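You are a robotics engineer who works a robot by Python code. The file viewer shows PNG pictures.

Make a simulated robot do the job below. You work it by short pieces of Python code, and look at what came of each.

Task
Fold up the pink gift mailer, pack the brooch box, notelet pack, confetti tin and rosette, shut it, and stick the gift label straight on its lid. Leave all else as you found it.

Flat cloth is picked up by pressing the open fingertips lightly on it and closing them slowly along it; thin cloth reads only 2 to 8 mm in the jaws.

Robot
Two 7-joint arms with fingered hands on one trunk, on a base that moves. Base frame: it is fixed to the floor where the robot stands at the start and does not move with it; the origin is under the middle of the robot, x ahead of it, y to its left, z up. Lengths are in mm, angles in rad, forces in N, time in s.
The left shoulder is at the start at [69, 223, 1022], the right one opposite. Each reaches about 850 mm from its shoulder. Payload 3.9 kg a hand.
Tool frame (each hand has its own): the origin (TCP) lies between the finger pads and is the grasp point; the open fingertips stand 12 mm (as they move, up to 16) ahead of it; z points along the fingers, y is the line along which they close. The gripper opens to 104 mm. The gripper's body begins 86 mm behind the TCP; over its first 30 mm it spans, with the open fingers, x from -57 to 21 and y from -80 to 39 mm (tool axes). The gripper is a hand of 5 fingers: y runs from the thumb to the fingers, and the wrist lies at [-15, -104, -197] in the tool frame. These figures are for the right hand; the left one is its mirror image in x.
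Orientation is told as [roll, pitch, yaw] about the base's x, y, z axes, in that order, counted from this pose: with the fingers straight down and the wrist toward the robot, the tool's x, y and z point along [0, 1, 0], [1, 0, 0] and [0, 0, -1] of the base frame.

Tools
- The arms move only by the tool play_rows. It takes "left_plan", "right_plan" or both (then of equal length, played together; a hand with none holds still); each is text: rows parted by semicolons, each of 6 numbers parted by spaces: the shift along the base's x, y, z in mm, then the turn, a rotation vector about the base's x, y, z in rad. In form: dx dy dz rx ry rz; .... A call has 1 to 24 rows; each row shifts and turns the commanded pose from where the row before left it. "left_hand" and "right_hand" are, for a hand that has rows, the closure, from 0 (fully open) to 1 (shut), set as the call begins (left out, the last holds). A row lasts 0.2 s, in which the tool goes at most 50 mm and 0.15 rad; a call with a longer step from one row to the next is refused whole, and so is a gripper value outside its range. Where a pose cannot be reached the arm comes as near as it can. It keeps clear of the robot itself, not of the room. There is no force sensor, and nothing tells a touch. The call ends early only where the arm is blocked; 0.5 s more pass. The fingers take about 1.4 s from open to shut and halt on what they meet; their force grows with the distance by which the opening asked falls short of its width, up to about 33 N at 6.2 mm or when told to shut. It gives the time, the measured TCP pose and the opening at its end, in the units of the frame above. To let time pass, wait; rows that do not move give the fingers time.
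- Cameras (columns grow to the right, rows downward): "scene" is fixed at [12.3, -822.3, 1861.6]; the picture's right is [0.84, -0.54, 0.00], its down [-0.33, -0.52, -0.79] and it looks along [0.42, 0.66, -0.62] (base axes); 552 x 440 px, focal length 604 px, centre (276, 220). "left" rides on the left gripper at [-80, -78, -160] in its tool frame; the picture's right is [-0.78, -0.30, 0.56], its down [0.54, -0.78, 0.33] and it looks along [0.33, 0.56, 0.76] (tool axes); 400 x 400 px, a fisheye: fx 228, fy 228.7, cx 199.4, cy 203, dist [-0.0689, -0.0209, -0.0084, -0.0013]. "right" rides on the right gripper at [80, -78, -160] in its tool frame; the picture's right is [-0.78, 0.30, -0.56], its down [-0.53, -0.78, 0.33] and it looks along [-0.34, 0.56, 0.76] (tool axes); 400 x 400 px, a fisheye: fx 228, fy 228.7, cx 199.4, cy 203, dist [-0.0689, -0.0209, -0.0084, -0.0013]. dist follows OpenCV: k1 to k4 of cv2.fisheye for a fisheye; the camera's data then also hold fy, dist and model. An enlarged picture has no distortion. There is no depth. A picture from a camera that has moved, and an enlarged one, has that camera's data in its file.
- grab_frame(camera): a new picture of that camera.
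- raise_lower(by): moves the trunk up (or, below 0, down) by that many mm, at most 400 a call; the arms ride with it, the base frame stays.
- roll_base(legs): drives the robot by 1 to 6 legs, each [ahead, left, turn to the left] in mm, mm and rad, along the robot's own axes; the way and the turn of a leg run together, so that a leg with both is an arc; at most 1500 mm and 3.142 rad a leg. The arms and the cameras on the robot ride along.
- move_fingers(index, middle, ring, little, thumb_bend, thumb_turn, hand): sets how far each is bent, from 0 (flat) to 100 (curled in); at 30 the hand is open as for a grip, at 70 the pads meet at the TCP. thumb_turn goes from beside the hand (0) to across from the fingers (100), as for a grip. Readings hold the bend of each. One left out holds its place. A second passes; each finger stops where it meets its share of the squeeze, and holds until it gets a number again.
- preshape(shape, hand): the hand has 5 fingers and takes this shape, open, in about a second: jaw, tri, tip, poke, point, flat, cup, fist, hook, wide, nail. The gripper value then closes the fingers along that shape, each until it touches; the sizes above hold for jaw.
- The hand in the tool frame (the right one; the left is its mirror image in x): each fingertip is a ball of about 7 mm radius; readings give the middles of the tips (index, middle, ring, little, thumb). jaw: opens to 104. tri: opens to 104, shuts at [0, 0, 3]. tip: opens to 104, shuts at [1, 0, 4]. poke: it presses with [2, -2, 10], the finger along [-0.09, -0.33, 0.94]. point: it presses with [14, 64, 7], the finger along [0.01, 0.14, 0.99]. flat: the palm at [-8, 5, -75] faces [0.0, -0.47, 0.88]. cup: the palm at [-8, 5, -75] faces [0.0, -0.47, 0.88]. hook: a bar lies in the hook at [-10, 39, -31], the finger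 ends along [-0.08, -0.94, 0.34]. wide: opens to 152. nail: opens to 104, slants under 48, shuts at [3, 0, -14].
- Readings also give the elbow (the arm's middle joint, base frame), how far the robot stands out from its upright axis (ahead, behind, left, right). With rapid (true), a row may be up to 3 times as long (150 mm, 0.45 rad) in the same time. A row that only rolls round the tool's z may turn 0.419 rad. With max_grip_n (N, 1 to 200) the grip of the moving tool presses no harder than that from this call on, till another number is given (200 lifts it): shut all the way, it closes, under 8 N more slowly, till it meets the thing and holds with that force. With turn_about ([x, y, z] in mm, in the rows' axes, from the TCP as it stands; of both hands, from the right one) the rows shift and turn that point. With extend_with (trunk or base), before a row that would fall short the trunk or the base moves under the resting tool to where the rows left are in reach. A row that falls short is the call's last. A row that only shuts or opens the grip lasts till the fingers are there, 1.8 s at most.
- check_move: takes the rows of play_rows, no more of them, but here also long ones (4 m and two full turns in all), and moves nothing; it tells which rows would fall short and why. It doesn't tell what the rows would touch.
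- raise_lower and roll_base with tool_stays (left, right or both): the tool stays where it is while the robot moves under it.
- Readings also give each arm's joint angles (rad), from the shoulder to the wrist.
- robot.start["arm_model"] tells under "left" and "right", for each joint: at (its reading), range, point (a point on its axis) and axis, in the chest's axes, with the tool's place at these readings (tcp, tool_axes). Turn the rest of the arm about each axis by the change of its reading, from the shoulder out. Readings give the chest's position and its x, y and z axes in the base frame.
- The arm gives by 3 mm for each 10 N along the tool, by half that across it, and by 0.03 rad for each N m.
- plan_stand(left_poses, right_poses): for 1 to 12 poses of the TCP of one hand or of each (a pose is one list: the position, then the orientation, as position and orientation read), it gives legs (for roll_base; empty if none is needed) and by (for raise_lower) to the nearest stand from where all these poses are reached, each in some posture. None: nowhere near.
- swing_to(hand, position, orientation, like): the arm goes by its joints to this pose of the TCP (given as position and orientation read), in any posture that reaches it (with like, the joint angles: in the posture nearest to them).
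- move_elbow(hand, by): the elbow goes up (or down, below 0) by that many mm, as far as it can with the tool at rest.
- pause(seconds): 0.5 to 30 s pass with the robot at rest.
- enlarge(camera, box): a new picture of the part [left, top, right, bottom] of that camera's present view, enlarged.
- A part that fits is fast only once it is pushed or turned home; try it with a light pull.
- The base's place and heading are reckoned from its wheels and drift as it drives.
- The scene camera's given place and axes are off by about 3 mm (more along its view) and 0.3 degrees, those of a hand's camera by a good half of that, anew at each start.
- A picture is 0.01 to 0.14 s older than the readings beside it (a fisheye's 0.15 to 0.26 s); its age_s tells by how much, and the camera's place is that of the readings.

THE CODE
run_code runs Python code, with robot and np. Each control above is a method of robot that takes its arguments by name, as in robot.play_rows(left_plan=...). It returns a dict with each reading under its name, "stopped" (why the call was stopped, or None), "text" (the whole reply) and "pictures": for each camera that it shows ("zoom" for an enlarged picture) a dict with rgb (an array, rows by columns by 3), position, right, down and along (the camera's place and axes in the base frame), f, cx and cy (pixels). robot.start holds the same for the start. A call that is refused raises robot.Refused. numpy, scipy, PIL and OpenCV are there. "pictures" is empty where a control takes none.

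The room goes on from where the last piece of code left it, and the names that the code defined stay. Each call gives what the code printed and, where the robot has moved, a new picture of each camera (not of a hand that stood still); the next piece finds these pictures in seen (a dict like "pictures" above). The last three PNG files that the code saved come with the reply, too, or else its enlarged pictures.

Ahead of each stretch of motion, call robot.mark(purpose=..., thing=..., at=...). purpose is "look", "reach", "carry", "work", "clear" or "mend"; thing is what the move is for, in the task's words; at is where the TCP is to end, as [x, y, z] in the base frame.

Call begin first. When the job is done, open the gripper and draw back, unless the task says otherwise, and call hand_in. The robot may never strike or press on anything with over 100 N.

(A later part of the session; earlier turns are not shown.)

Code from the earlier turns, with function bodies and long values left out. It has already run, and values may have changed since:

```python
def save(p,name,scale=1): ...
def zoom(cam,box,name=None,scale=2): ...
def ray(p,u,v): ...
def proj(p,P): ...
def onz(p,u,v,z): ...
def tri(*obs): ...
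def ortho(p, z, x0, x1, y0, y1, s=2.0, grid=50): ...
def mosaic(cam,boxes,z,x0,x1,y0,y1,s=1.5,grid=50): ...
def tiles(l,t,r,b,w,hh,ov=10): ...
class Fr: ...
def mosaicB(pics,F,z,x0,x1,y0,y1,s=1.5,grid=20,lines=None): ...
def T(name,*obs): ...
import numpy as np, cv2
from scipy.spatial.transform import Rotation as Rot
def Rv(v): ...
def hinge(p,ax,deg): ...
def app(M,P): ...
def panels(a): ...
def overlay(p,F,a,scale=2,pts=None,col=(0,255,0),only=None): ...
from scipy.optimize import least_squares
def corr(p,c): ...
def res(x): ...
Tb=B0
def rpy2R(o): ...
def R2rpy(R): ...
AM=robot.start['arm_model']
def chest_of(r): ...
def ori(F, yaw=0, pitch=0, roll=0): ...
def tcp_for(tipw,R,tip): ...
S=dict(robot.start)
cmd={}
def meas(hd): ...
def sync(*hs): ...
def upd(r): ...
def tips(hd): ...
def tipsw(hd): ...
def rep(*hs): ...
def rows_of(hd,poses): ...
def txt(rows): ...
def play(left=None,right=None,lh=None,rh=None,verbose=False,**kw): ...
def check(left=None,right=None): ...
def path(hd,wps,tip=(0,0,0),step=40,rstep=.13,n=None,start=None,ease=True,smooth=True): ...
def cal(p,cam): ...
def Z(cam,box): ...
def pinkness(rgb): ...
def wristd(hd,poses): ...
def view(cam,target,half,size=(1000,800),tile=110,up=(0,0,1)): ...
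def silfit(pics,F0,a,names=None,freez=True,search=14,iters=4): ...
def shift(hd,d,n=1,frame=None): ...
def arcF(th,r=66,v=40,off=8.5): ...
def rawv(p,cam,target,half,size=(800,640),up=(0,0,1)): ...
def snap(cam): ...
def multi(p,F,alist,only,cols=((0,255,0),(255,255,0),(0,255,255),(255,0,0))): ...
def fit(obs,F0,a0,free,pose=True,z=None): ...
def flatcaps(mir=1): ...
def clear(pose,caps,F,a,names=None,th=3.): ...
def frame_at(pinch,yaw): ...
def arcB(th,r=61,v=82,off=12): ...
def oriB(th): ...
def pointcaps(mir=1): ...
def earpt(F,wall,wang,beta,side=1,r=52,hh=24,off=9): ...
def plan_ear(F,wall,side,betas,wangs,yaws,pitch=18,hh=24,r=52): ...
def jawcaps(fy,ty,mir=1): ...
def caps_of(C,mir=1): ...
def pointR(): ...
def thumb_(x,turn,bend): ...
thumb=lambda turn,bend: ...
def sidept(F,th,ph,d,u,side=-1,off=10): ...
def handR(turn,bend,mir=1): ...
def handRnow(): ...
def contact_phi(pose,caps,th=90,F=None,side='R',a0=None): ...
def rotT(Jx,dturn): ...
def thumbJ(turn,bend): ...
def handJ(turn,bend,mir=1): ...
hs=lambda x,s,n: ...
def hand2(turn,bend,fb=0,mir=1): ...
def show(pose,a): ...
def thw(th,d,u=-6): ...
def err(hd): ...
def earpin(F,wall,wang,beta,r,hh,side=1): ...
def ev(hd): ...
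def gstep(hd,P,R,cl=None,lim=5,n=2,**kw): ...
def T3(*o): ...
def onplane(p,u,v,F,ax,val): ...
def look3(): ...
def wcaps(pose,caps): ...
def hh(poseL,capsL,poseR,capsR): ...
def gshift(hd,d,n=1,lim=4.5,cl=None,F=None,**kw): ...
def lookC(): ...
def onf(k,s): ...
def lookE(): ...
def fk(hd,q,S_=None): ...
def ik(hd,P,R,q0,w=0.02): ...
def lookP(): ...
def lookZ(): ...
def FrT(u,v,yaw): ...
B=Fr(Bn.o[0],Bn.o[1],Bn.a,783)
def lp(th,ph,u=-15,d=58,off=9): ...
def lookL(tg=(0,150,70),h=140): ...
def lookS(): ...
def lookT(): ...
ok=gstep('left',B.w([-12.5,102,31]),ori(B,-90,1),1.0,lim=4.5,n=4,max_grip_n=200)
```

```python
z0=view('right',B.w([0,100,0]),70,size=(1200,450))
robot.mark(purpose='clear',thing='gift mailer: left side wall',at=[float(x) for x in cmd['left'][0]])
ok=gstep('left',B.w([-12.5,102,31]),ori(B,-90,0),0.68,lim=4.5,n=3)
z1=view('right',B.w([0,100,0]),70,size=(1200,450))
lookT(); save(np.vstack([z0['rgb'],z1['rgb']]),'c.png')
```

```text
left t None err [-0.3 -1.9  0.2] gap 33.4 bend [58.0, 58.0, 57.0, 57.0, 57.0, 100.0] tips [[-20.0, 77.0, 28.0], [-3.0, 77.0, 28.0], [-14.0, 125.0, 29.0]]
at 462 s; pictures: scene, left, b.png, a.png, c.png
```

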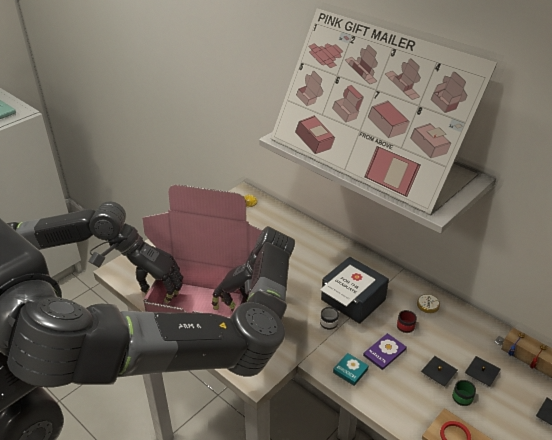

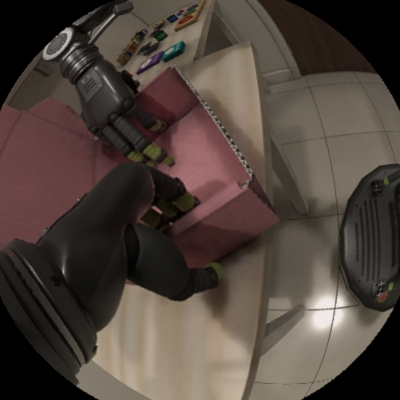

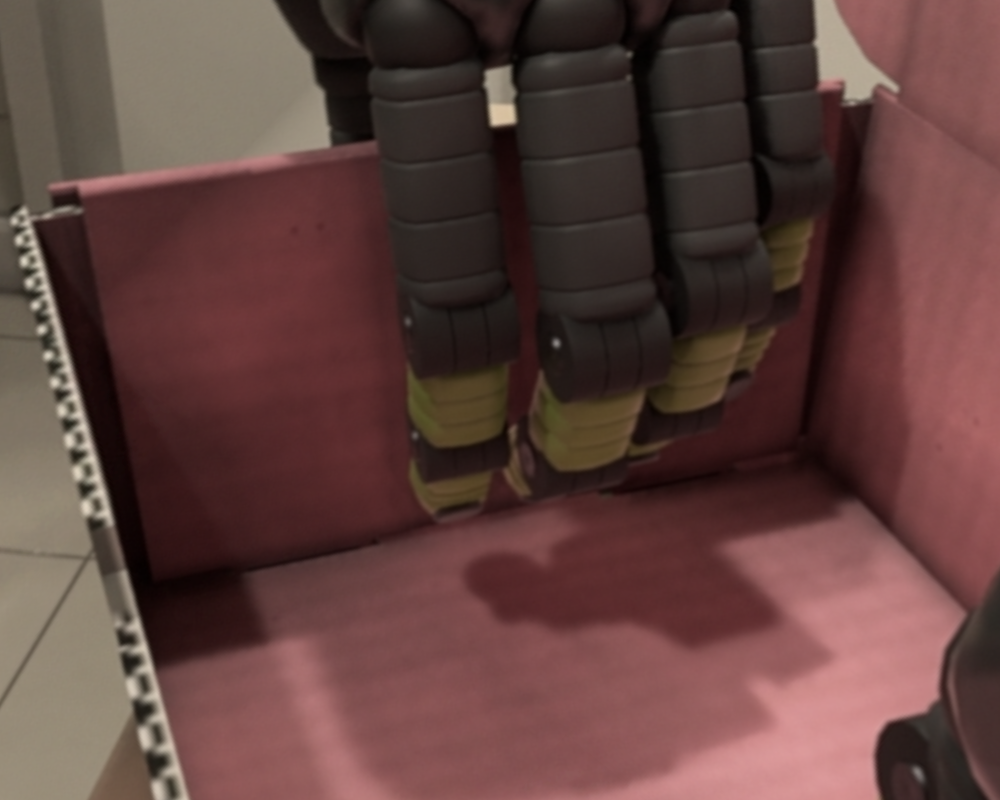

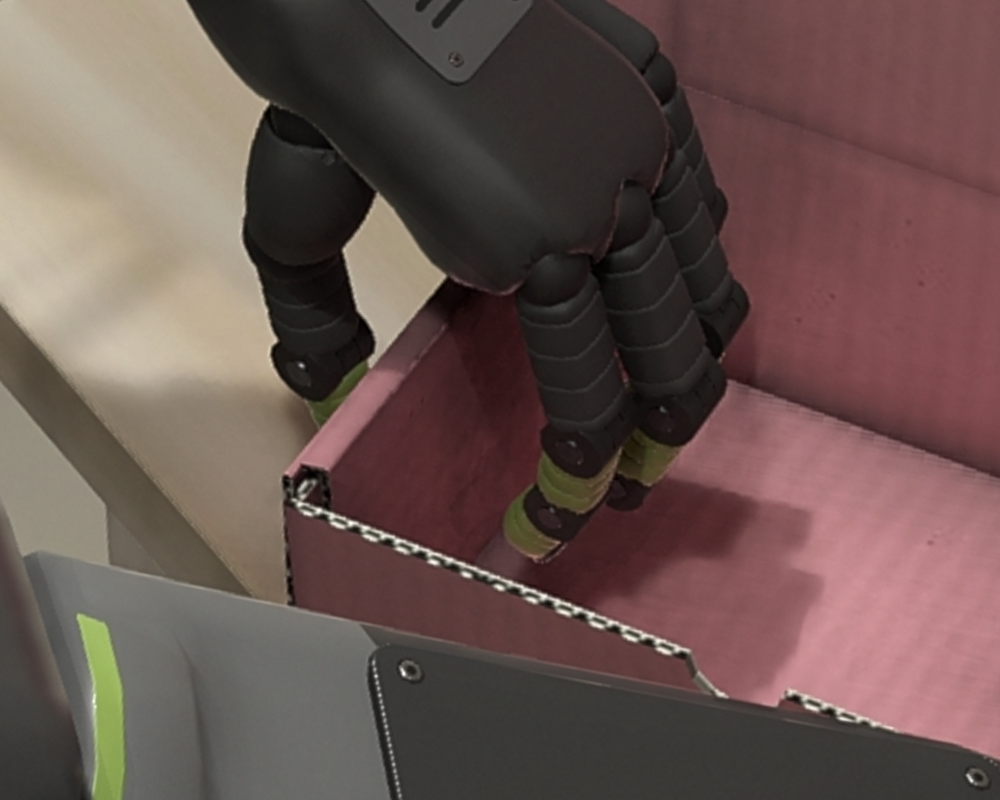

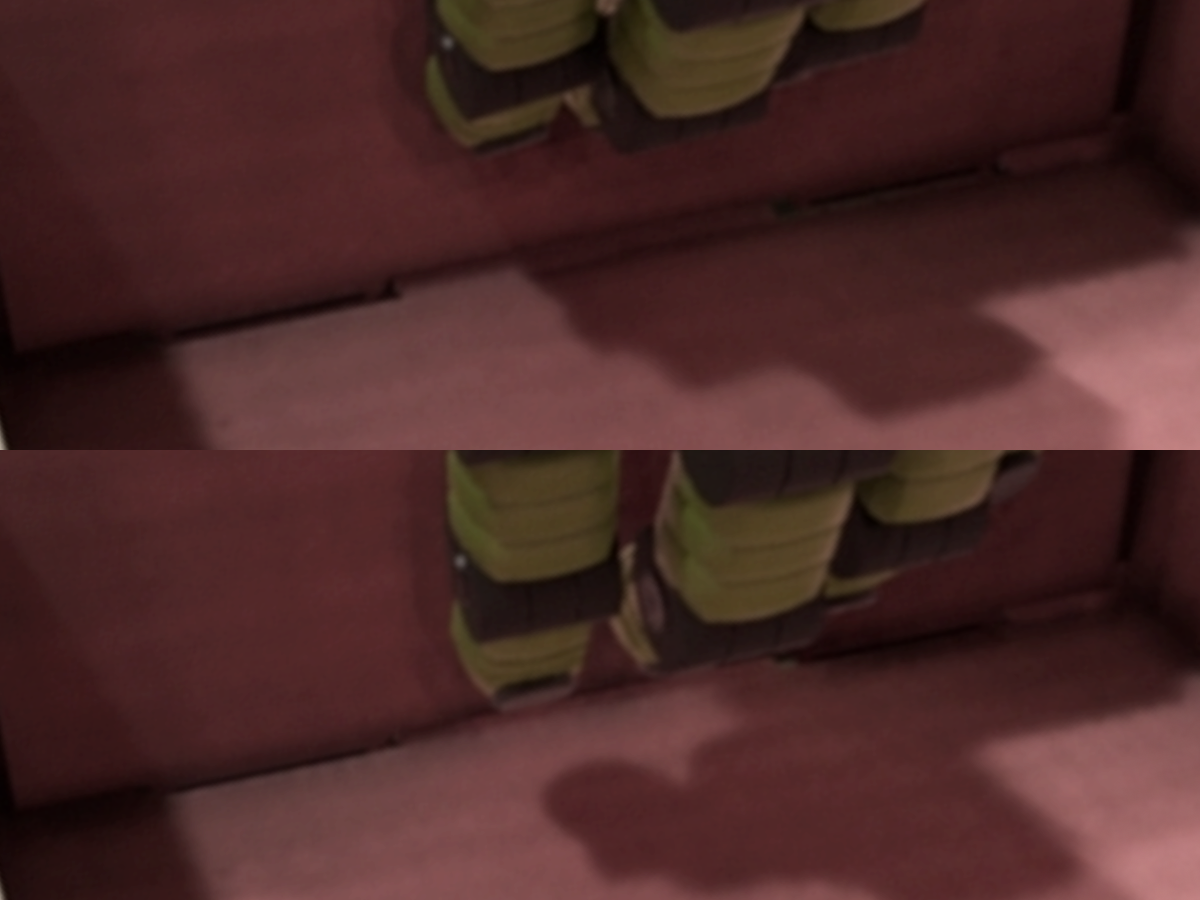

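```python
print({k:v for k,v in S.items() if k not in('text','pictures')})
print(Tb.l([595,-205,790]),Tb.l([690,-207,790]))
va=view('scene',Tb.w([170,-370,10]),190,size=(1300,1000)); save(va['rgb'],'a.png')
vb=view('scene',Tb.w([335,225,5]),60,size=(700,600)); save(vb['rgb'],'b.png')
vc=view('scene',Tb.w([-150,-100,-500]),600,size=(1000,800)); save(vc['rgb'],'c.png')
for k in ['wL','tuck','lid']: print(k,panels({})[k].round(1).tolist())
```

```text
{'stopped': None, 'clock': 462.1, 'left_position': [327.5, 197.0, 814.2], 'left_orientation': [0.0, 0.0, -0.821], 'left_finger_gap': 33.4, 'left_shape': 'jaw', 'left_bend': [58.0, 58.0, 57.0, 57.0, 57.0, 100.0], 'left_fingertips': [[-6.4, 23.8, 3.7], [10.6, 23.1, 3.7], [28.0, 24.3, 0.4], [42.6, 27.4, -12.0], [-0.3, -24.7, 2.6]], 'left_joint angles': [0.415, 0.572, -0.726, 1.904, 0.883, -1.169, -0.3], 'left_elbow': [2.6, 426.4, 963.6], 'right_position': [479.3, 52.0, 804.4], 'right_orientation': [-0.025, 0.157, 2.235], 'right_finger_gap': 4.5, 'right_shape': 'fingers', 'right_bend': [70.0, 21.0, 29.0, 68.0, 68.0, 100.0], 'right_fingertips': [[5.3, 8.9, 2.3], [-1.2, 73.0, 2.5], [-25.4, 61.9, -0.5], [-41.1, 10.1, -11.6], [-4.4, -9.5, 2.3]], 'right_joint angles': [1.066, 0.384, -1.257, 1.087, 1.581, -1.312, -1.415], 'right_elbow': [338.1, -225.5, 1067.6], 'trunk travel left (down, up)': [-330.0, 61.0], 'robot x, y, heading': [-29.2, 14.6, 0.267], 'stands out': [591.0, 348.0, 466.0, 405.0], 'chest position': [-51.1, 7.7, 1214.9], 'chest axes': [[0.9642, 0.2646, -0.0158], [-0.2647, 0.9643, 0.0001], [0.0152, 0.0041, 0.9999]], 'arm_model': {'left': {'at': [1.86768, 0.45134, -0.89466, 1.61478, 1.05261, -1.9518, 0.88837], 'range': [[-1.15192, 2.96706], [-0.40143, 2.56563], [-2.56563, 2.56563], [0.03491, 2.51327], [-2.86234, 2.86234], [-2.00713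, 2.00713], [-3.00197, 3.00197]], 'point': [[38.0, 154.3, 0.2], [38.0, 223.8, 0.2], [122.5, 266.7, 26.2], [322.5, 352.7, 100.8], [349.8, 291.1, 173.1], [371.0, 143.1, 314.3], [412.5, 143.1, 278.2]], 'axis': [[-0.0002, -1.0, 0.0007], [-0.2943, 0.0007, 0.9557], [-0.8601, -0.4363, -0.2645], [0.4904, -0.5637, -0.6647], [-0.103, 0.7199, -0.6864], [-0.5089, -0.6311, -0.5855], [-0.755, 0.0006, 0.6557]], 'slides': [False, False, False, False, False, False, False], 'tcp': [514.2, 128.0, 143.1], 'tool_axes': [[0.0001, 1.0, -0.0007], [0.9781, 0.0001, 0.2084], [0.2084, -0.0007, -0.9781]]}, 'right': {'at': [0.02234, 2.23786, 0.47176, 2.22425, 1.66731, -0.94562, 1.04214], 'range': [[-1.15192, 2.96706], [-0.40143, 2.56563], [-2.56563, 2.56563], [0.03491, 2.51327], [-2.86234, 2.86234], [-2.00713, 2.00713], [-3.00197, 3.00197]], 'point': [[37.9, -152.8, 0.4], [37.9, -222.3, 0.5], [36.4, -299.5, 61.3], [50.6, -473.9, 210.8], [129.7, -415.2, 217.9], [275.6, -271.1, 202.3], [317.1, -271.1, 166.2]], 'axis': [[-0.0002, -1.0, 0.0007], [-0.9997, 0.0001, -0.0242], [-0.0151, -0.7852, 0.619], [-0.4712, 0.5516, 0.6882], [0.7094, 0.7007, -0.0758], [0.567, -0.5036, 0.6519], [0.7546, 0.0002, -0.6562]], 'slides': [False, False, False, False, False, False, False], 'tcp': [418.7, -256.1, 31.1], 'tool_axes': [[-0.0008, 1.0, -0.0006], [0.9782, 0.0009, 0.2077], [0.2077, -0.0004, -0.9782]]}}, 'right hand out of reach, approached as far as the arm can': 'row 1', "left joints allow a turn about the tool's z of": [3.142, -2.094], "right joints allow a turn about the tool's z of": [3.491, -1.047]}
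[  44.2 -373.4    8. ] [ 135.4 -400.2    8. ]
Traceback (most recent call last):
  File "code209", line 6, in <module>
    for k in ['wL','tuck','lid']: print(k,panels({})[k].round(1).tolist())
                                          ~~~~~~^^^^
TypeError: bad operand type for unary -: 'Image'
at 462 s; pictures: a.png, b.png, c.png
```

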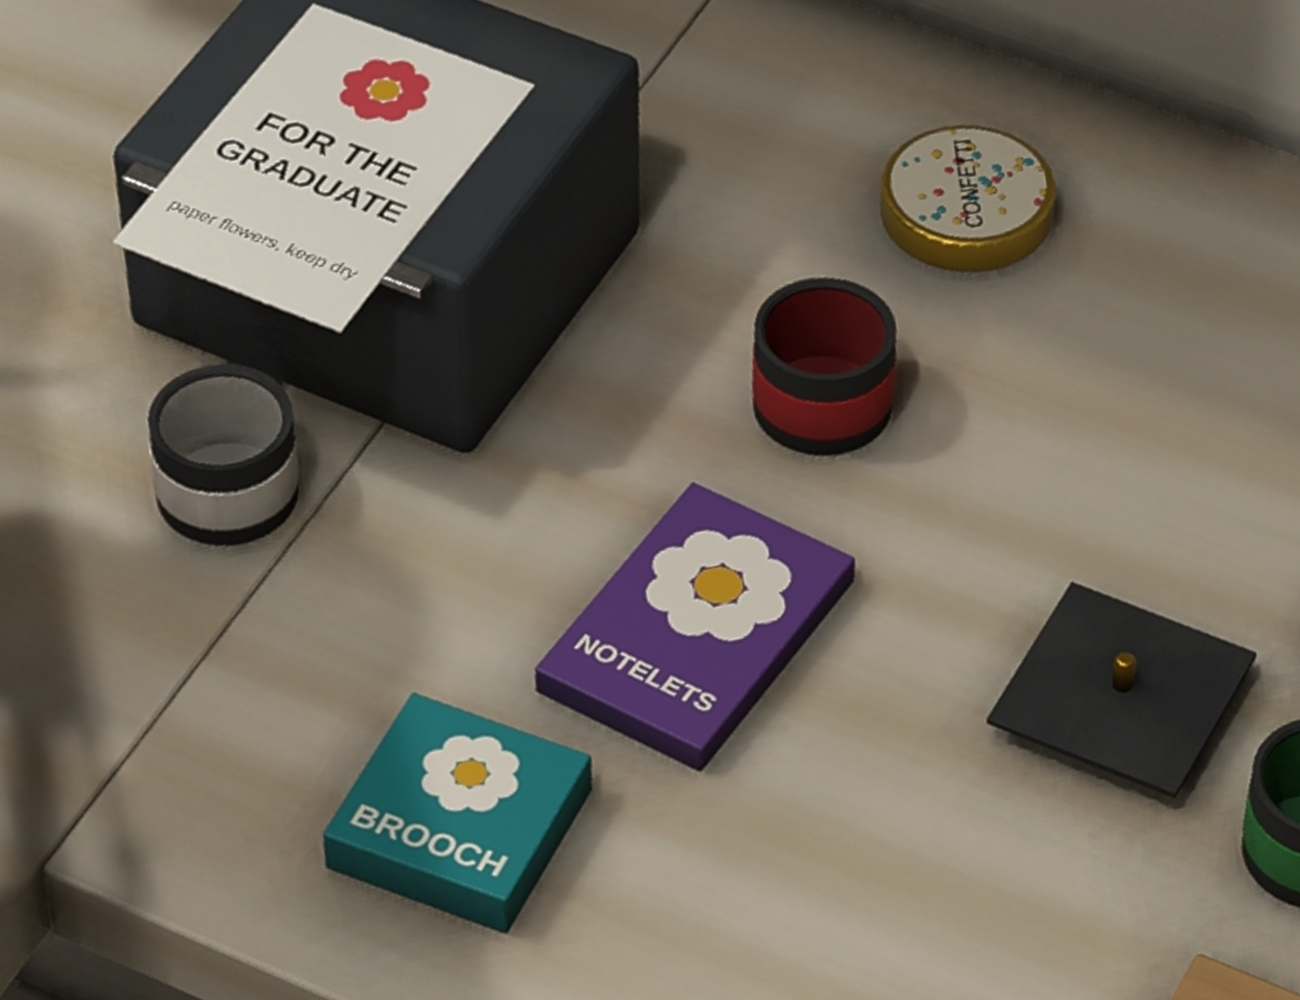

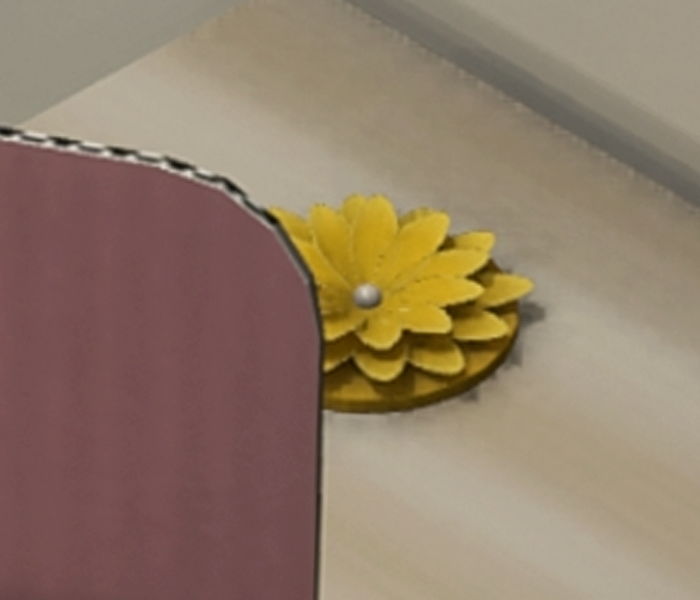

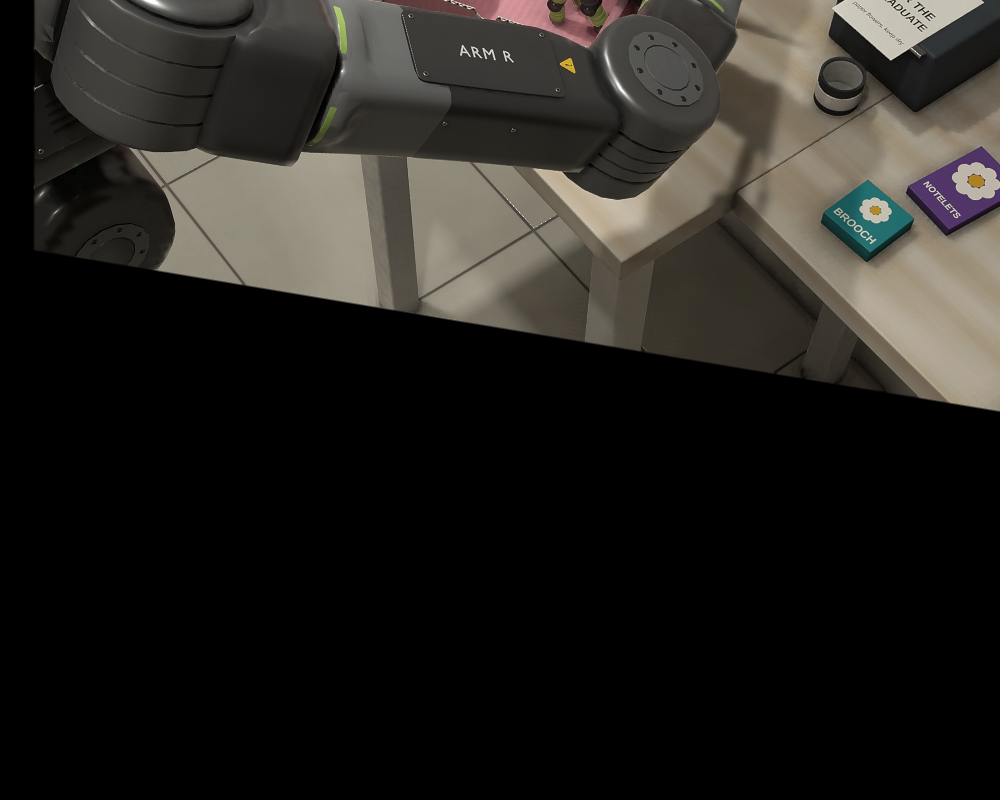

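```python
W=107.5
for k in ['wL','tuck','lid','front']: print(k,panels({})[k].round(1).tolist())
def hgt(v,bot,top,z0=-2.5):
    b=onplane(v,*bot,Tb,2,z0)
    zs=np.linspace(0,90,361); d=[np.linalg.norm(proj(v,Tb.w([b[0],b[1],z]))-np.array(top)) for z in zs]; return b,zs[int(np.argmin(d))],min(d)
print('brooch',hgt(va,(507,932),(505,900)),hgt(va,(326,866),(324,836)))
print('notelets',hgt(va,(701,770),(700,750)),hgt(va,(537,690),(536,672)))
print('disp',hgt(va,(468,452),(462,282)))
for nm,pts,z in [('brooch',[(413,693),(591,757),(505,900),(324,836)],11.5),('note',[(693,483),(855,558),(700,750),(536,672)],6.5)]:
    Q=np.array([onplane(va,*p,Tb,2,z) for p in pts]); print(nm,Q.tolist(),Q.mean(0),np.linalg.norm(Q-np.roll(Q,-1,0),axis=1).round(1),np.degrees(np.arctan2(*(Q[0]+Q[1]-Q[2]-Q[3])[[1,0]])))
for z in (8,11,14):
    print('tin',z,[onplane(va,*p,Tb,2,z).tolist() for p in [(881,186),(1056,186),(968,125),(968,243)]])
print('tin bottom',onplane(va,968,270,Tb,2,-2.5))
print('red',[onplane(va,*p,Tb,2,30).tolist() for p in [(754,327),(897,327),(825,278),(825,376)]],onplane(va,825,454,Tb,2,-2.5))
print('white',[onplane(va,*p,Tb,2,30).tolist() for p in [(148,415),(294,415),(221,365),(221,466)]],onplane(va,225,544,Tb,2,-2.5))
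print('rosette',onplane(vb,367,411,Tb,2,-2.5),onplane(vb,521,318,Tb,2,-1),onplane(vb,367,296,Tb,2,6),onplane(vb,367,296,Tb,2,10))
```

```text
wL [[151.8, 98.0, 0.0], [155.8, 114.0, 0.0], [165.8, 129.0, 0.0], [185.8, 149.0, 0.0], [207.8, 165.0, 0.0], [257.8, 165.0, 0.0], [282.3, 98.0, 0.0]]
tuck [[289.3, -93.0, 0.0], [289.3, 93.0, 0.0], [343.3, 93.0, 0.0], [356.3, 87.0, 0.0], [361.3, 74.0, 0.0], [361.3, -74.0, 0.0], [356.3, -87.0, 0.0], [343.3, -93.0, 0.0]]
lid [[149.8, -98.0, 0.0], [149.8, 98.0, 0.0], [289.3, 98.0, 0.0], [289.3, -98.0, 0.0]]
front [[-71.5, -105.7, 0.0], [-71.5, 105.7, 0.0], [-149.8, 105.7, 0.0], [-149.8, 11.0, 0.0], [-141.8, 8.0, 0.0], [-138.8, 0.0, 0.0], [-141.8, -8.0, 0.0], [-149.8, -11.0, 0.0], [-149.8, -105.7, 0.0]]
brooch (array([  20.9, -404.2,   -2.5]), np.float64(12.0), np.float64(1.0436021873701895)) (array([  17.5, -348.8,   -2.5]), np.float64(11.0), np.float64(0.2728567206322245))
notelets (array([  96.1, -425.1,   -2.5]), np.float64(6.5), np.float64(1.207051864401941)) (array([ 100.3, -370.2,   -2.5]), np.float64(5.5), np.float64(0.6049297652742516))
disp (array([ 171.7, -307.8,   -2.5]), np.float64(69.75), np.float64(0.8192121690577544))
brooch [[73.0, -345.5, 11.5], [75.9, -400.9, 11.5], [21.0, -403.8, 11.5], [17.2, -349.1, 11.5]] [  46.8 -374.8   11.5] [55.5 55.  54.8 55.9] 3.3603924809156536
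note [[184.6, -376.6, 6.5], [180.5, -431.7, 6.5], [95.9, -424.8, 6.5], [99.5, -370.5, 6.5]] [ 140.1 -400.9    6.5] [55.3 84.9 54.4 85.3] -4.380631791691073
tin 8 [[321.0, -371.6, 8.0], [346.4, -419.8, 8.0], [358.4, -383.9, 8.0], [311.0, -406.2, 8.0]]
tin 11 [[318.2, -372.9, 11.0], [343.5, -420.9, 11.0], [355.5, -385.1, 11.0], [308.2, -407.4, 11.0]]
tin 14 [[315.4, -374.1, 14.0], [340.6, -422.0, 14.0], [352.6, -386.3, 14.0], [305.5, -408.5, 14.0]]
tin bottom [ 310.1 -407.2   -2.5]
red [[229.4, -373.6, 30.0], [249.1, -411.0, 30.0], [257.4, -383.1, 30.0], [221.3, -401.0, 30.0]] [ 220.6 -402.4   -2.5]
white [[115.5, -233.4, 30.0], [135.3, -271.1, 30.0], [142.6, -241.9, 30.0], [108.1, -262.6, 30.0]] [ 106.5 -262.5   -2.5]
rosette [322.  207.5  -2.5] [358.1 206.6  -1. ] [336.9 222.8   6. ] [333.2 218.9  10. ]
at 462 s; pictures: none, as the robot has not moved
```

```python
vl=view('left',Tb.w([-300,50,-700]),600,size=(1100,900),up=Tb.R@np.array([1,0,0])); save(vl['rgb'],'a.png')
vr=view('right',Tb.w([-300,50,-700]),600,size=(1100,900),up=Tb.R@np.array([1,0,0])); save(vr['rgb'],'b.png')
def P6(P,R): return [float(x) for x in P]+[float(x) for x in R2rpy(R)]
for nm,hd,P,R in [('tin p0','right',Tb.w([333,-396,6]),ori(Tb,0,0)),('tin p-15','right',Tb.w([333,-396,6]),ori(Tb,-10,-15)),('tin p-30','right',Tb.w([333,-396,6]),ori(Tb,-10,-30)),('ros p0','left',Tb.w([340,225,6]),ori(Tb,0,0)),('ros p-15','left',Tb.w([340,225,6]),ori(Tb,0,-15)),('note','right',Tb.w([140,-401,6]),ori(Tb,86,0)),('note0','right',Tb.w([140,-401,6]),ori(Tb,0,0)),('brooch','right',Tb.w([47,-375,6]),ori(Tb,3,0))]:
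    r=robot.plan_stand(**{hd+'_poses':[P6(P,R)]}); print(nm,wristd(hd,[(P,R)]),r['text'][:200])
print(robot.start['text'][:1500])
```

```text
tin p0 [773] legs: [[150.0, 0.0, 0.0], [0.0, 0.0, 0.262]]
by: -200.0
tin p-15 [734] legs: [[75.0, 0.0, 0.0]]
by: -300.0
tin p-30 [718] legs: [[75.0, -75.0, 0.0]]
by: -200.0
ros p0 [757] legs: [[150.0, 0.0, 0.0]]
by: -200.0
ros p-15 [724] legs: [[75.0, 0.0, 0.0]]
by: -300.0
note [730] legs: [[150.0, 0.0, 0.0]]
by: -200.0
note0 [601] legs: []
by: -200.0
brooch [516] legs: []
by: -100.0
clock: 0.0
left_position: [564.7, 126.1, 1060.7]
left_orientation: [0.0, 0.001, -0.001]
left_finger_gap: 103.2
left_shape: jaw
left_bend: [30.0, 30.0, 30.0, 30.0, 30.0, 97.0]
left_fingertips: [[-6.1, 57.9, 3.1], [10.9, 58.8, 4.0], [27.8, 59.2, 0.1], [43.2, 56.6, -18.4], [-0.1, -59.1, 2.0]]
left_joint angles: [1.868, 0.452, -0.895, 1.614, 1.052, -1.951, 0.888]
left_elbow: [366.9, 355.7, 1062.4]
right_position: [448.4, -258.4, 971.3]
right_orientation: [0.0, 0.001, 0.002]
right_finger_gap: 103.5
right_shape: jaw
right_bend: [30.0, 30.0, 30.0, 30.0, 30.0, 97.0]
right_fingertips: [[6.1, 58.3, 2.8], [-10.8, 59.5, 3.6], [-28.7, 59.4, -0.1], [-42.9, 56.9, -18.9], [0.5, -59.5, 1.2]]
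right_joint angles: [0.023, 2.238, 0.471, 2.224, 1.667, -0.946, 1.042]
right_elbow: [123.9, -471.2, 1223.6]
trunk travel left (down, up): [-150.0, 241.0]
robot x, y, heading: [0.6, 0.9, -0.001]
stands out: [643.0, 432.0, 430.0, 555.0]
chest position: [31.2, -0.4, 1030.4]
chest axes: [[0.9782, 0.0002, -0.2076], [0.0, 1.0, 0.0007], [0.2076, -0.0007, 0.9782]]
at 462 s; pictures: scene, a.png, b.png
```

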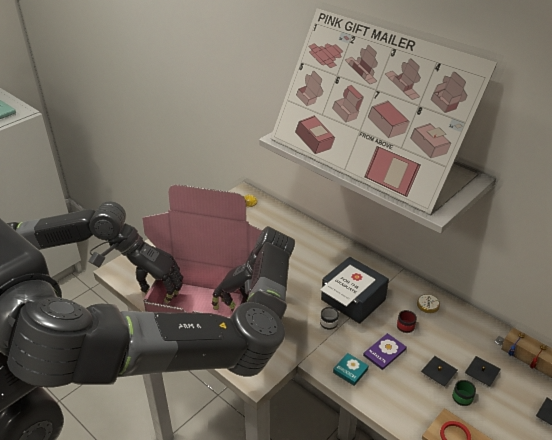

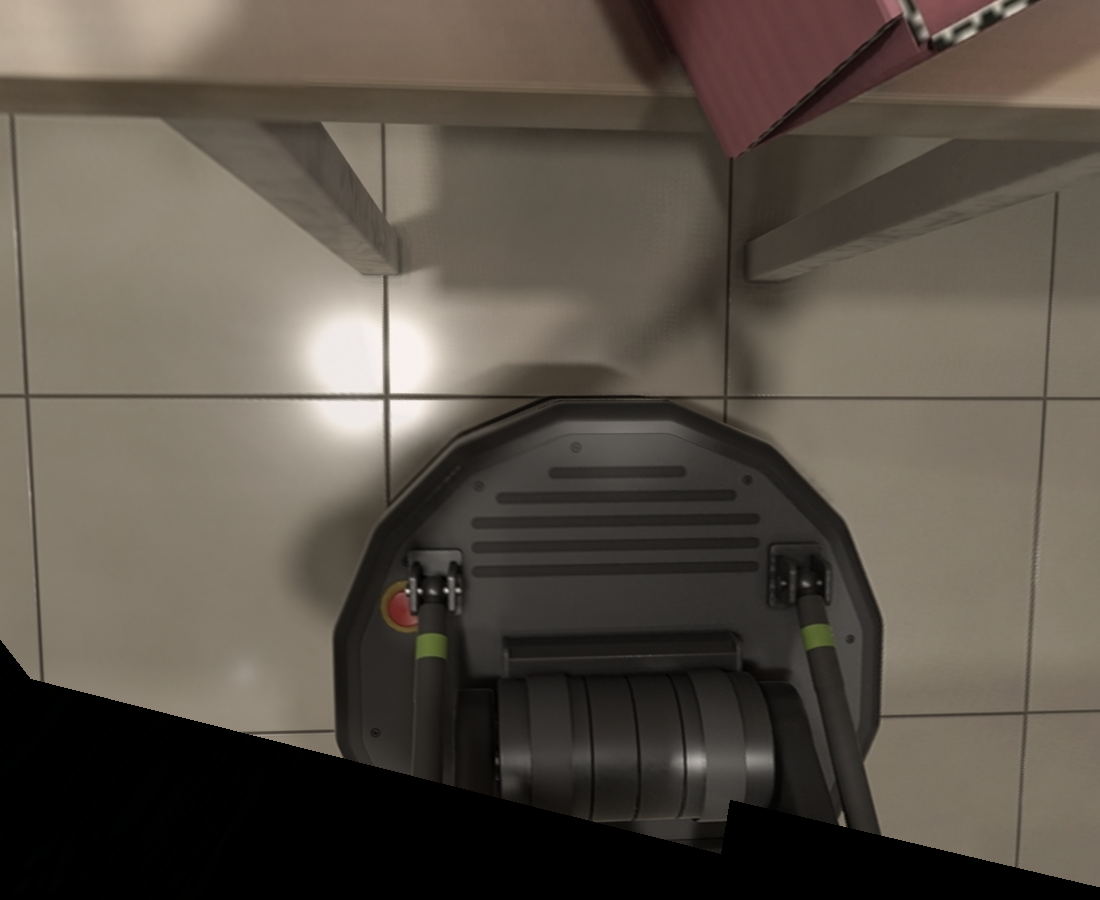

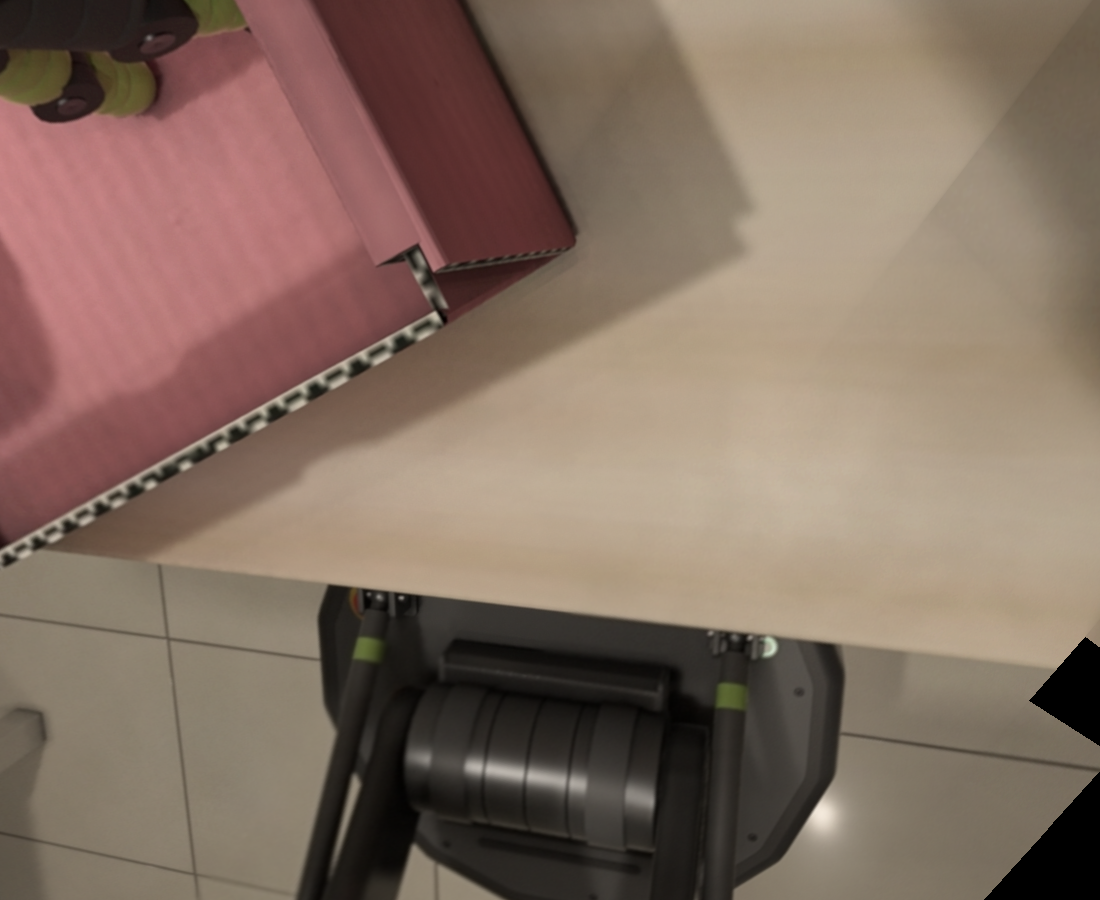

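```python
for nm,p in [('Lleg FR',(399,274)),('Lleg FL',(362,273)),('Rleg FL',(749,281)),('Rleg FR',(785,280))]: print(nm,onplane(vl,*p,Tb,2,-782))
for z in (150,200,250):
    print(z,[onplane(vl,*p,Tb,2,-782+z).tolist() for p in [(555,398),(668,400),(772,448),(846,523),(882,625),(452,438),(376,526),(334,632)]])
print(Tb.l([-29.2,14.6,0]))
```

```text
Lleg FR [-102.8  218.4 -782. ]
Lleg FL [-102.   260.4 -782. ]
Rleg FL [-107.4 -193.5 -782. ]
Rleg FR [-105.9 -237.4 -782. ]
150 [[-241.3, 50.0, -632.0], [-243.6, -64.8, -632.0], [-293.1, -173.8, -632.0], [-372.3, -254.9, -632.0], [-482.5, -298.1, -632.0], [-280.9, 153.1, -632.0], [-368.7, 229.6, -632.0], [-476.5, 273.6, -632.0]]
200 [[-239.8, 54.1, -582.0], [-241.9, -53.8, -582.0], [-288.4, -156.2, -582.0], [-362.8, -232.4, -582.0], [-466.3, -272.9, -582.0], [-276.9, 150.8, -582.0], [-359.5, 222.7, -582.0], [-460.6, 264.0, -582.0]]
250 [[-238.2, 58.1, -532.0], [-240.2, -42.8, -532.0], [-283.8, -138.5, -532.0], [-353.3, -209.8, -532.0], [-450.1, -247.7, -532.0], [-273.0, 148.6, -532.0], [-350.2, 215.8, -532.0], [-444.8, 254.4, -532.0]]
[-500.7    2.  -782. ]
at 462 s; pictures: none, as the robot has not moved
```

```python
print('junction a',onplane(va,880,0,Tb,2,-2.5),onplane(va,1300,158,Tb,2,-2.5))
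print('junction b',onplane(vb,335,0,Tb,2,-2.5),onplane(vb,700,222,Tb,2,-2.5),onplane(vb,255,0,Tb,2,-2.5))
vd=view('scene',Tb.w([360,-420,0]),110,size=(1000,700)); save(np.clip(vd['rgb']*1.6,0,255).astype(np.uint8),'a.png')
ve=view('scene',Tb.w([300,-420,300]),220,size=(1000,800)); save(ve['rgb'],'b.png')
vf=view('scene',Tb.w([380,330,-100]),260,size=(1000,800)); save(np.clip(vf['rgb']*1.4,0,255).astype(np.uint8),'c.png')
```

```text
junction a [ 408.4 -329.2   -2.5] [ 403.7 -478.7   -2.5]
junction b [403.4 299.1  -2.5] [401.8 206.1  -2.5] [393.1 309.2  -2.5]
at 462 s; pictures: a.png, b.png, c.png
```

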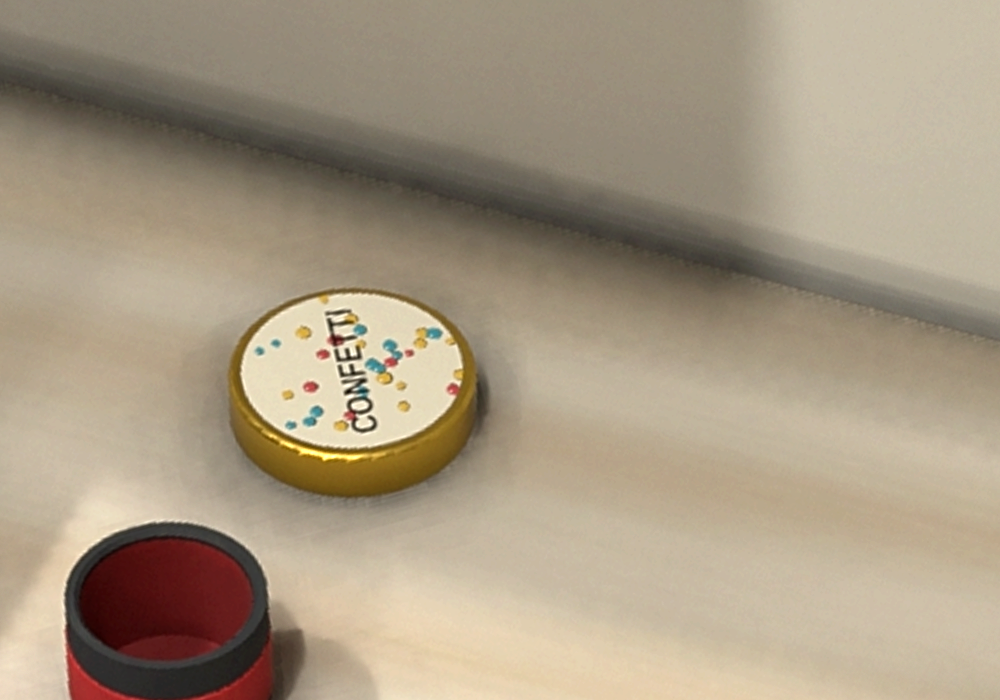

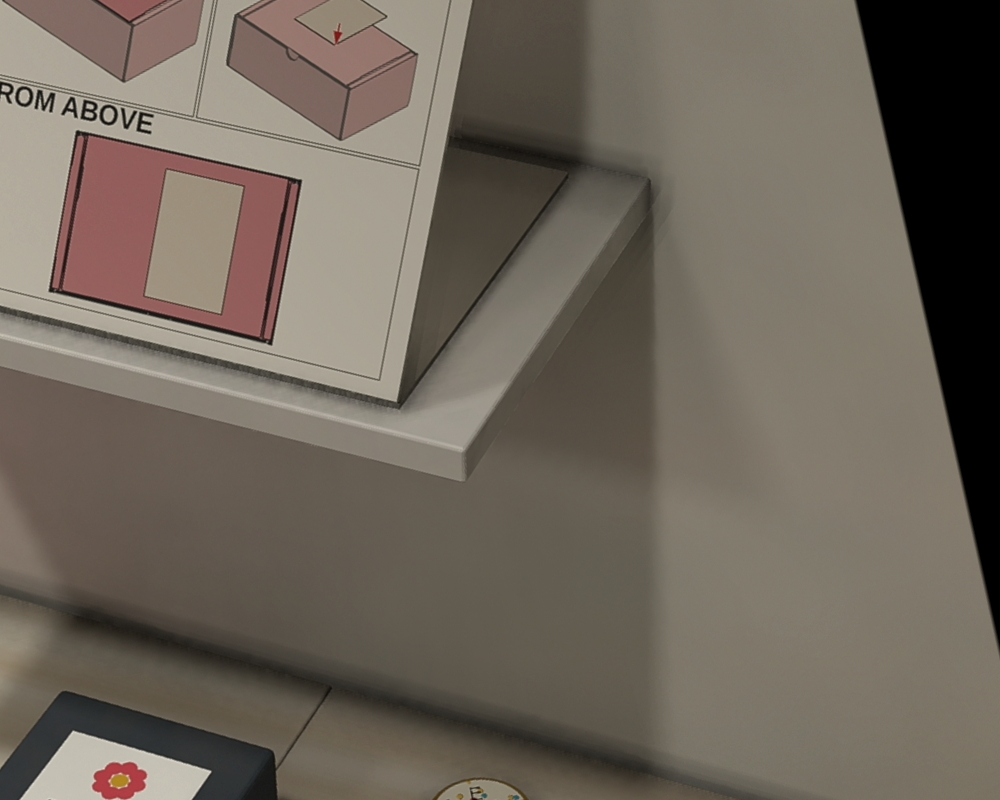

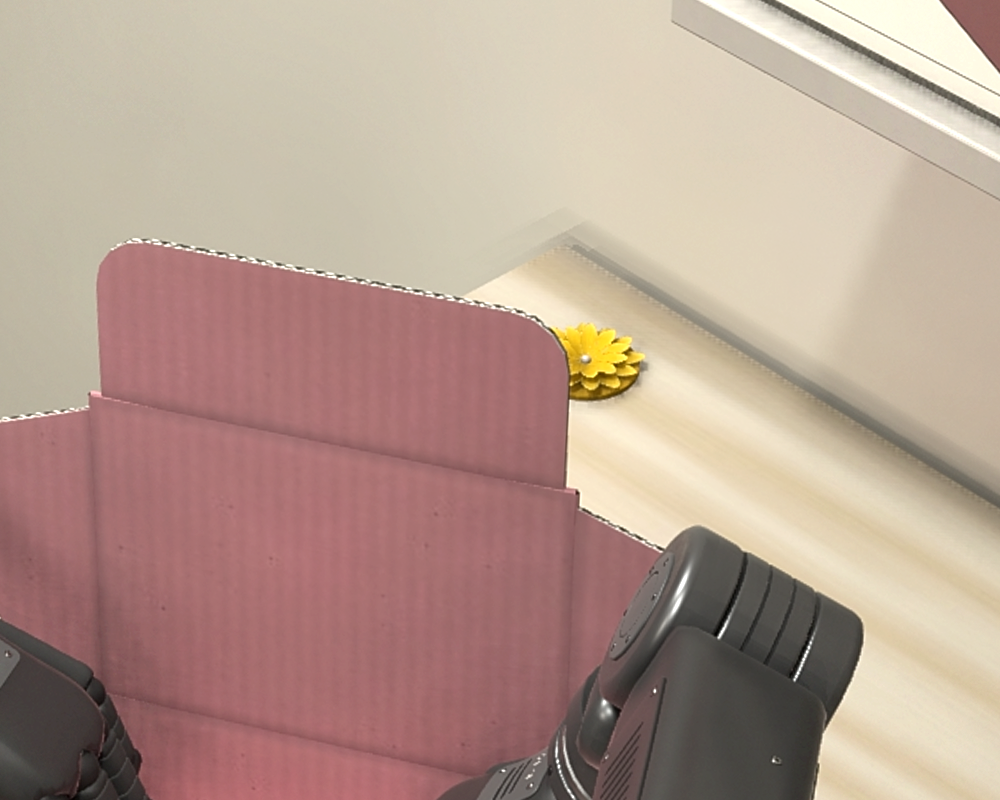

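```python
for uw in (403,412):
    c=onplane(ve,650,180,Tb,0,uw); print(uw,c,onplane(ve,465,449,Tb,2,c[2]),onplane(ve,465,481,Tb,1,c[1]),onplane(vf,672,22,Tb,2,c[2]-18))
def chestS(fwd=0,left=0,dz=0,turn=0):
    k=-dz/180; x=-22+53*k; z=1215-185*k; p=np.radians(0.9+11.1*k); h=0.267+turn
    b=np.array([-29.2,14.6,0])+Rv([0,0,0.267])@np.array([fwd,left,0]); Rz=Rv([0,0,h])
    return {'chest position':b+Rz@np.array([x,0,z]),'chest axes':(Rz@Rv([0,p,0])).T}
def ikS(hd,P,R,q0,S_,w=0.01):
    lo=np.array([r_[0] for r_ in AM[hd]['range']]); hi=np.array([r_[1] for r_ in AM[hd]['range']])
    def f(q):
        p,r_=fk(hd,q,S_); return np.r_[(p-P)/100,Rot.from_matrix(r_@R.T).as_rotvec()*2,(q-q0)*w]
    s=least_squares(f,np.clip(q0,lo+1e-3,hi-1e-3),bounds=(lo+1e-4,hi-1e-4)); 
    cp,cR=chest_of(S_); sh=cp+cR@np.array(AM[hd]['point'][1]); wv=np.array([15 if hd=='left' else -15,-104,-197.])
    return s.x,np.abs(s.fun[:6]).max(),np.minimum(s.x-lo,hi-s.x).min(),np.linalg.norm(P+R@wv-sh)
q0={'left':np.array(S['left_joint angles']),'right':np.array([0.8,0.5,-0.6,1.5,0.6,-1.2,0.])}
T=[('brooch','right',[47,-375,6],3,0),('note90','right',[140,-401,5],86,0),('note90r','right',[140,-401,5],86,12),('note0','right',[140,-401,5],-4,0),('tin','right',[333,-396,6],-10,0),('ros','left',[340,225,6],0,0),('in1','right',[10,60,8],0,0),('in1hi','right',[10,60,110],0,0),('in2','right',[10,-20,8],0,0),('in2hi','right',[10,-20,110],0,0),('inL','left',[10,60,20],0,0),('inLhi','left',[10,60,110],0,0)]
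for st in [(160,10,0),(160,10,-60),(160,10,-120),(130,10,-120)]:
    S_=chestS(*st); print(st)
    for nm,hd,p,y,ro in T:
        q,e,m,d=ikS(hd,Tb.w(p),ori(Tb,y,0,ro),q0[hd],S_); print('  ',nm,round(e,3),round(m,2),int(d),q.round(2))
```

```text
403 [ 403.  -451.2  361.4] [ 187.2 -450.7  361.4] [ 185.8 -451.2  346.5] [188.   27.2 343.4]
412 [ 412.  -448.1  355.4] [ 194.4 -447.7  355.4] [ 193.1 -448.1  340.3] [195.1  34.1 337.4]
(160, 10, 0)
   brooch 0.0 0.61 399 [-0.2  0.7  0.1  1.9  0.7 -1.1  0.1]
   note90 0.0 0.37 603 [ 0.7  0.6 -0.3  0.7  1.3 -1.6 -1.8]
   note90r 0.037 0.1 639 [ 1.1  0.5 -0.3  0.1  1.  -1.7 -2. ]
   note0 0.0 0.93 471 [ 0.2  0.8 -0.2  1.6  0.6 -1.   0.2]
   tin 0.0 0.37 625 [ 1.   0.4 -0.5  0.4  0.7 -0.7 -0. ]
   ros 0.0 0.62 606 [ 0.9  0.2 -0.7  0.7  0.5 -0.8  0.3]
   in1 0.0 0.43 412 [ 0.2  0.  -1.   1.9 -0.3 -1.6  0.9]
   in1hi 0.0 0.1 365 [ 0.4 -0.  -1.   2.  -0.2 -1.9  0.9]
   in2 0.0 0.48 368 [ 0.1  0.2 -0.8  2.  -0.3 -1.5  0.8]
   in2hi 0.0 0.13 315 [ 0.3  0.2 -0.8  2.2 -0.1 -1.9  0.8]
   inL 0.0 0.43 354 [ 0.1  0.1 -0.7  2.1 -0.3 -1.5  0.7]
   inLhi 0.0 0.15 308 [ 0.2  0.1 -0.8  2.2 -0.2 -1.9  0.7]
(160, 10, -60)
   brooch 0.0 0.43 353 [-0.1  0.6  0.3  2.1  0.7 -1.3  0. ]
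   note90 0.0 0.27 567 [ 0.7  0.8 -0.2  1.   1.4 -1.7 -1.6]
   note90r 0.0 0.13 603 [ 0.9  0.7 -0.3  0.7  1.3 -1.9 -1.6]
   note0 0.0 0.74 429 [ 0.2  0.8 -0.   1.8  0.7 -1.2  0.2]
   tin 0.0 0.83 588 [ 1.   0.5 -0.5  0.9  0.6 -1.   0.2]
   ros 0.0 0.7 568 [ 0.9  0.3 -0.6  1.   0.4 -1.1  0.4]
   in1 0.0 0.21 370 [ 0.3 -0.  -1.   2.  -0.3 -1.8  0.9]
   in1hi 0.0 0.0 337 [ 1.2  0.1 -1.4  2.1  0.6 -2.   1.7]
   in2 0.0 0.25 320 [ 0.2  0.2 -0.8  2.2 -0.2 -1.8  0.8]
   in2hi 0.0 0.0 282 [ 1.1  0.4 -1.3  2.4  0.5 -2.   1.5]
   inL 0.0 0.24 307 [ 0.2  0.1 -0.8  2.3 -0.3 -1.8  0.7]
   inLhi 0.0 0.0 274 [ 1.   0.4 -1.3  2.4  0.5 -2.   1.5]
(160, 10, -120)
   brooch 0.0 0.29 314 [-0.   0.6  0.5  2.2  0.8 -1.6  0. ]
   note90 0.0 0.17 537 [ 0.8  0.8 -0.2  1.2  1.5 -1.8 -1.5]
   note90r 0.0 0.02 574 [ 0.9  0.8 -0.3  1.   1.4 -2.  -1.4]
   note0 0.0 0.59 394 [ 0.3  0.8  0.1  1.9  0.7 -1.4  0.2]
   tin 0.0 0.81 558 [ 1.   0.6 -0.4  1.1  0.6 -1.2  0.2]
   ros 0.0 0.71 535 [ 1.   0.3 -0.6  1.2  0.4 -1.3  0.4]
   in1 0.0 0.0 336 [ 1.1  0.1 -1.5  2.1  0.4 -2.   1.6]
   in1hi 0.0 0.0 321 [ 1.6  0.1 -1.5  2.2  0.9 -2.   1.9]
   in2 0.0 0.0 280 [ 0.9  0.4 -1.3  2.4  0.3 -2.   1.4]
   in2hi 0.0 0.0 262 [ 1.5  0.4 -1.4  2.4  0.9 -2.   1.8]
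   inL 0.0 0.0 268 [ 1.   0.4 -1.3  2.4  0.3 -2.   1.5]
   inLhi 0.0 0.0 253 [ 1.5  0.4 -1.4  2.5  0.9 -2.   1.8]
(130, 10, -120)
   brooch 0.0 0.37 337 [ 0.1  0.7  0.3  2.1  0.8 -1.5  0.1]
   note90 0.0 0.17 562 [ 0.9  0.8 -0.2  1.1  1.4 -1.8 -1.5]
   note90r 0.0 0.03 599 [ 1.1  0.7 -0.3  0.8  1.3 -2.  -1.5]
   note0 0.0 0.66 419 [ 0.4  0.8 -0.   1.8  0.7 -1.4  0.3]
   tin 0.0 0.86 585 [ 1.1  0.5 -0.5  0.9  0.6 -1.1  0.2]
   ros 0.0 0.71 565 [ 1.1  0.3 -0.6  1.1  0.5 -1.2  0.3]
   in1 0.0 0.0 354 [ 0.9  0.1 -1.2  2.1  0.2 -2.   1.3]
   in1hi 0.0 0.0 340 [ 1.5  0.1 -1.4  2.1  0.8 -2.   1.7]
   in2 0.0 0.03 302 [ 0.5  0.1 -0.8  2.3 -0.2 -2.   0.8]
   in2hi 0.0 0.0 285 [ 1.4  0.4 -1.3  2.3  0.8 -2.   1.6]
   inL 0.0 0.0 291 [ 0.8  0.3 -1.   2.3  0.2 -2.   1.1]
   inLhi 0.0 0.0 277 [ 1.4  0.4 -1.3  2.4  0.8 -2.   1.6]
at 462 s; pictures: none, as the robot has not moved
```

```python
print(B.l(cmd['right'][0]),B.l(meas('right')[0]),B.l(tipsw('right')).round(0).tolist())
gL=(np.array([-12.5,103,31]),(-90,0)); gR=(np.array([1,-104,30]),(90,2))
def both(F): return (F.w(gL[0]),ori(F,*gL[1])),(F.w(gR[0]),ori(F,*gR[1]))
ts=np.array([0.04,0.14,0.29,0.46,0.63,0.79,0.91,0.98,1.0])
Fs=[FrT(-49.6+(30+49.6)*t,2.2-2.2*t,27.9*(1-t)) for t in ts]
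pL=[both(F)[0] for F in [B]+Fs]; pR=[both(F)[1] for F in [B]+Fs]
print(wristd('left',pL),wristd('right',pR)); _=check(left=pL,right=pR)
```

```text
[  -4.  -108.4   16.5] [  -1.7 -109.2   21.4] [[-6.0, -100.0, 18.0], [6.0, -38.0, 8.0], [29.0, -50.0, 13.0], [40.0, -101.0, 32.0], [2.0, -119.0, 21.0]]
[399, 405, 419, 442, 468, 496, 522, 542, 554, 557] [582, 581, 580, 579, 577, 574, 571, 569, 568, 568]
every row is in reach
left fingertips at the last pose, as now bent (base frame): [[445.0, 224.0, 810.0], [461.0, 228.0, 810.0], [478.0, 232.0, 814.0], [492.0, 232.0, 826.0], [438.0, 271.0, 811.0]]
right fingertips at the last pose, as now bent (base frame): [[505.0, 59.0, 812.0], [494.0, 122.0, 809.0], [520.0, 118.0, 813.0], [550.0, 73.0, 825.0], [518.0, 44.0, 813.0]]
at 462 s; pictures: scene
```

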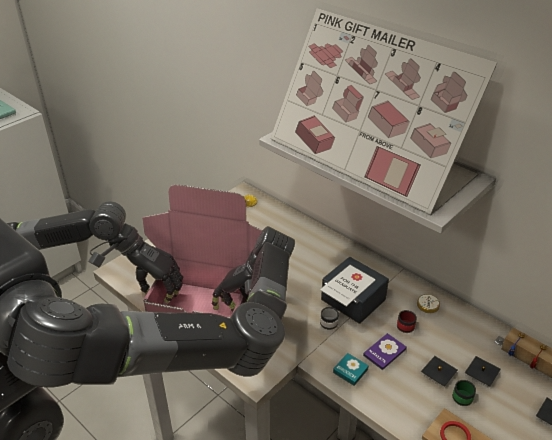

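```python
robot.mark(purpose='carry',thing='gift mailer: square it on the table',at=[float(x) for x in Fs[-1].w([0,0,25])])
PRm,RRm=meas('right')
PL0,RL0=B.w([-12.5,103,31]),ori(B,-90,0)
r=play(left=path('left',[(PL0,RL0)],n=4,ease=False),right=path('right',[(PRm,RRm)],n=4,ease=False),lh=1.0,rh=1.0,max_grip_n=15)
print(ev('left'),ev('right'),S['left_finger_gap'],S['right_finger_gap'],S['right_bend'])
def carry(F0,F1,pose): return (F1.w(F0.l(pose[0])),F1.R@F0.R.T@pose[1])
Fs=[FrT(-49.6+(30+49.6)*t,2.2+0.8*t,27.9*(1-t)) for t in ts]
pL=[carry(B,F,cmd['left']) for F in Fs]; pR=[carry(B,F,cmd['right']) for F in Fs]
t=check(left=pL,right=pR)
if 'every row' in t['text'] and max(np.linalg.norm(ev('left')),np.linalg.norm(ev('right')))<4.5:
    r=play(left=pL,right=pR); B=Fs[-1]
    print(ev('left'),ev('right'),S['left_finger_gap'],S['right_finger_gap'])
    lookL((0,0,50),190)
```

```text
[-0.4  0.4 -0.4] [ 0.2 -0.8  1.2] 10.0 31.6 [64.0, 41.0, 46.0, 70.0, 64.0, 100.0]
every row is in reach
left fingertips at the last pose, as now bent (base frame): [[442.0, 234.0, 810.0], [458.0, 239.0, 810.0], [475.0, 243.0, 814.0], [489.0, 248.0, 826.0], [442.0, 258.0, 810.0]]
right fingertips at the last pose, as now bent (base frame): [[502.0, 61.0, 799.0], [514.0, 88.0, 796.0], [532.0, 86.0, 801.0], [549.0, 67.0, 817.0], [513.0, 32.0, 805.0]]
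[ 0.3 -1.1 -2. ] [-1.   0.1  2.5] 7.3 8.2
at 467 s; pictures: scene, right, left, a.png, b.png, c.png
```

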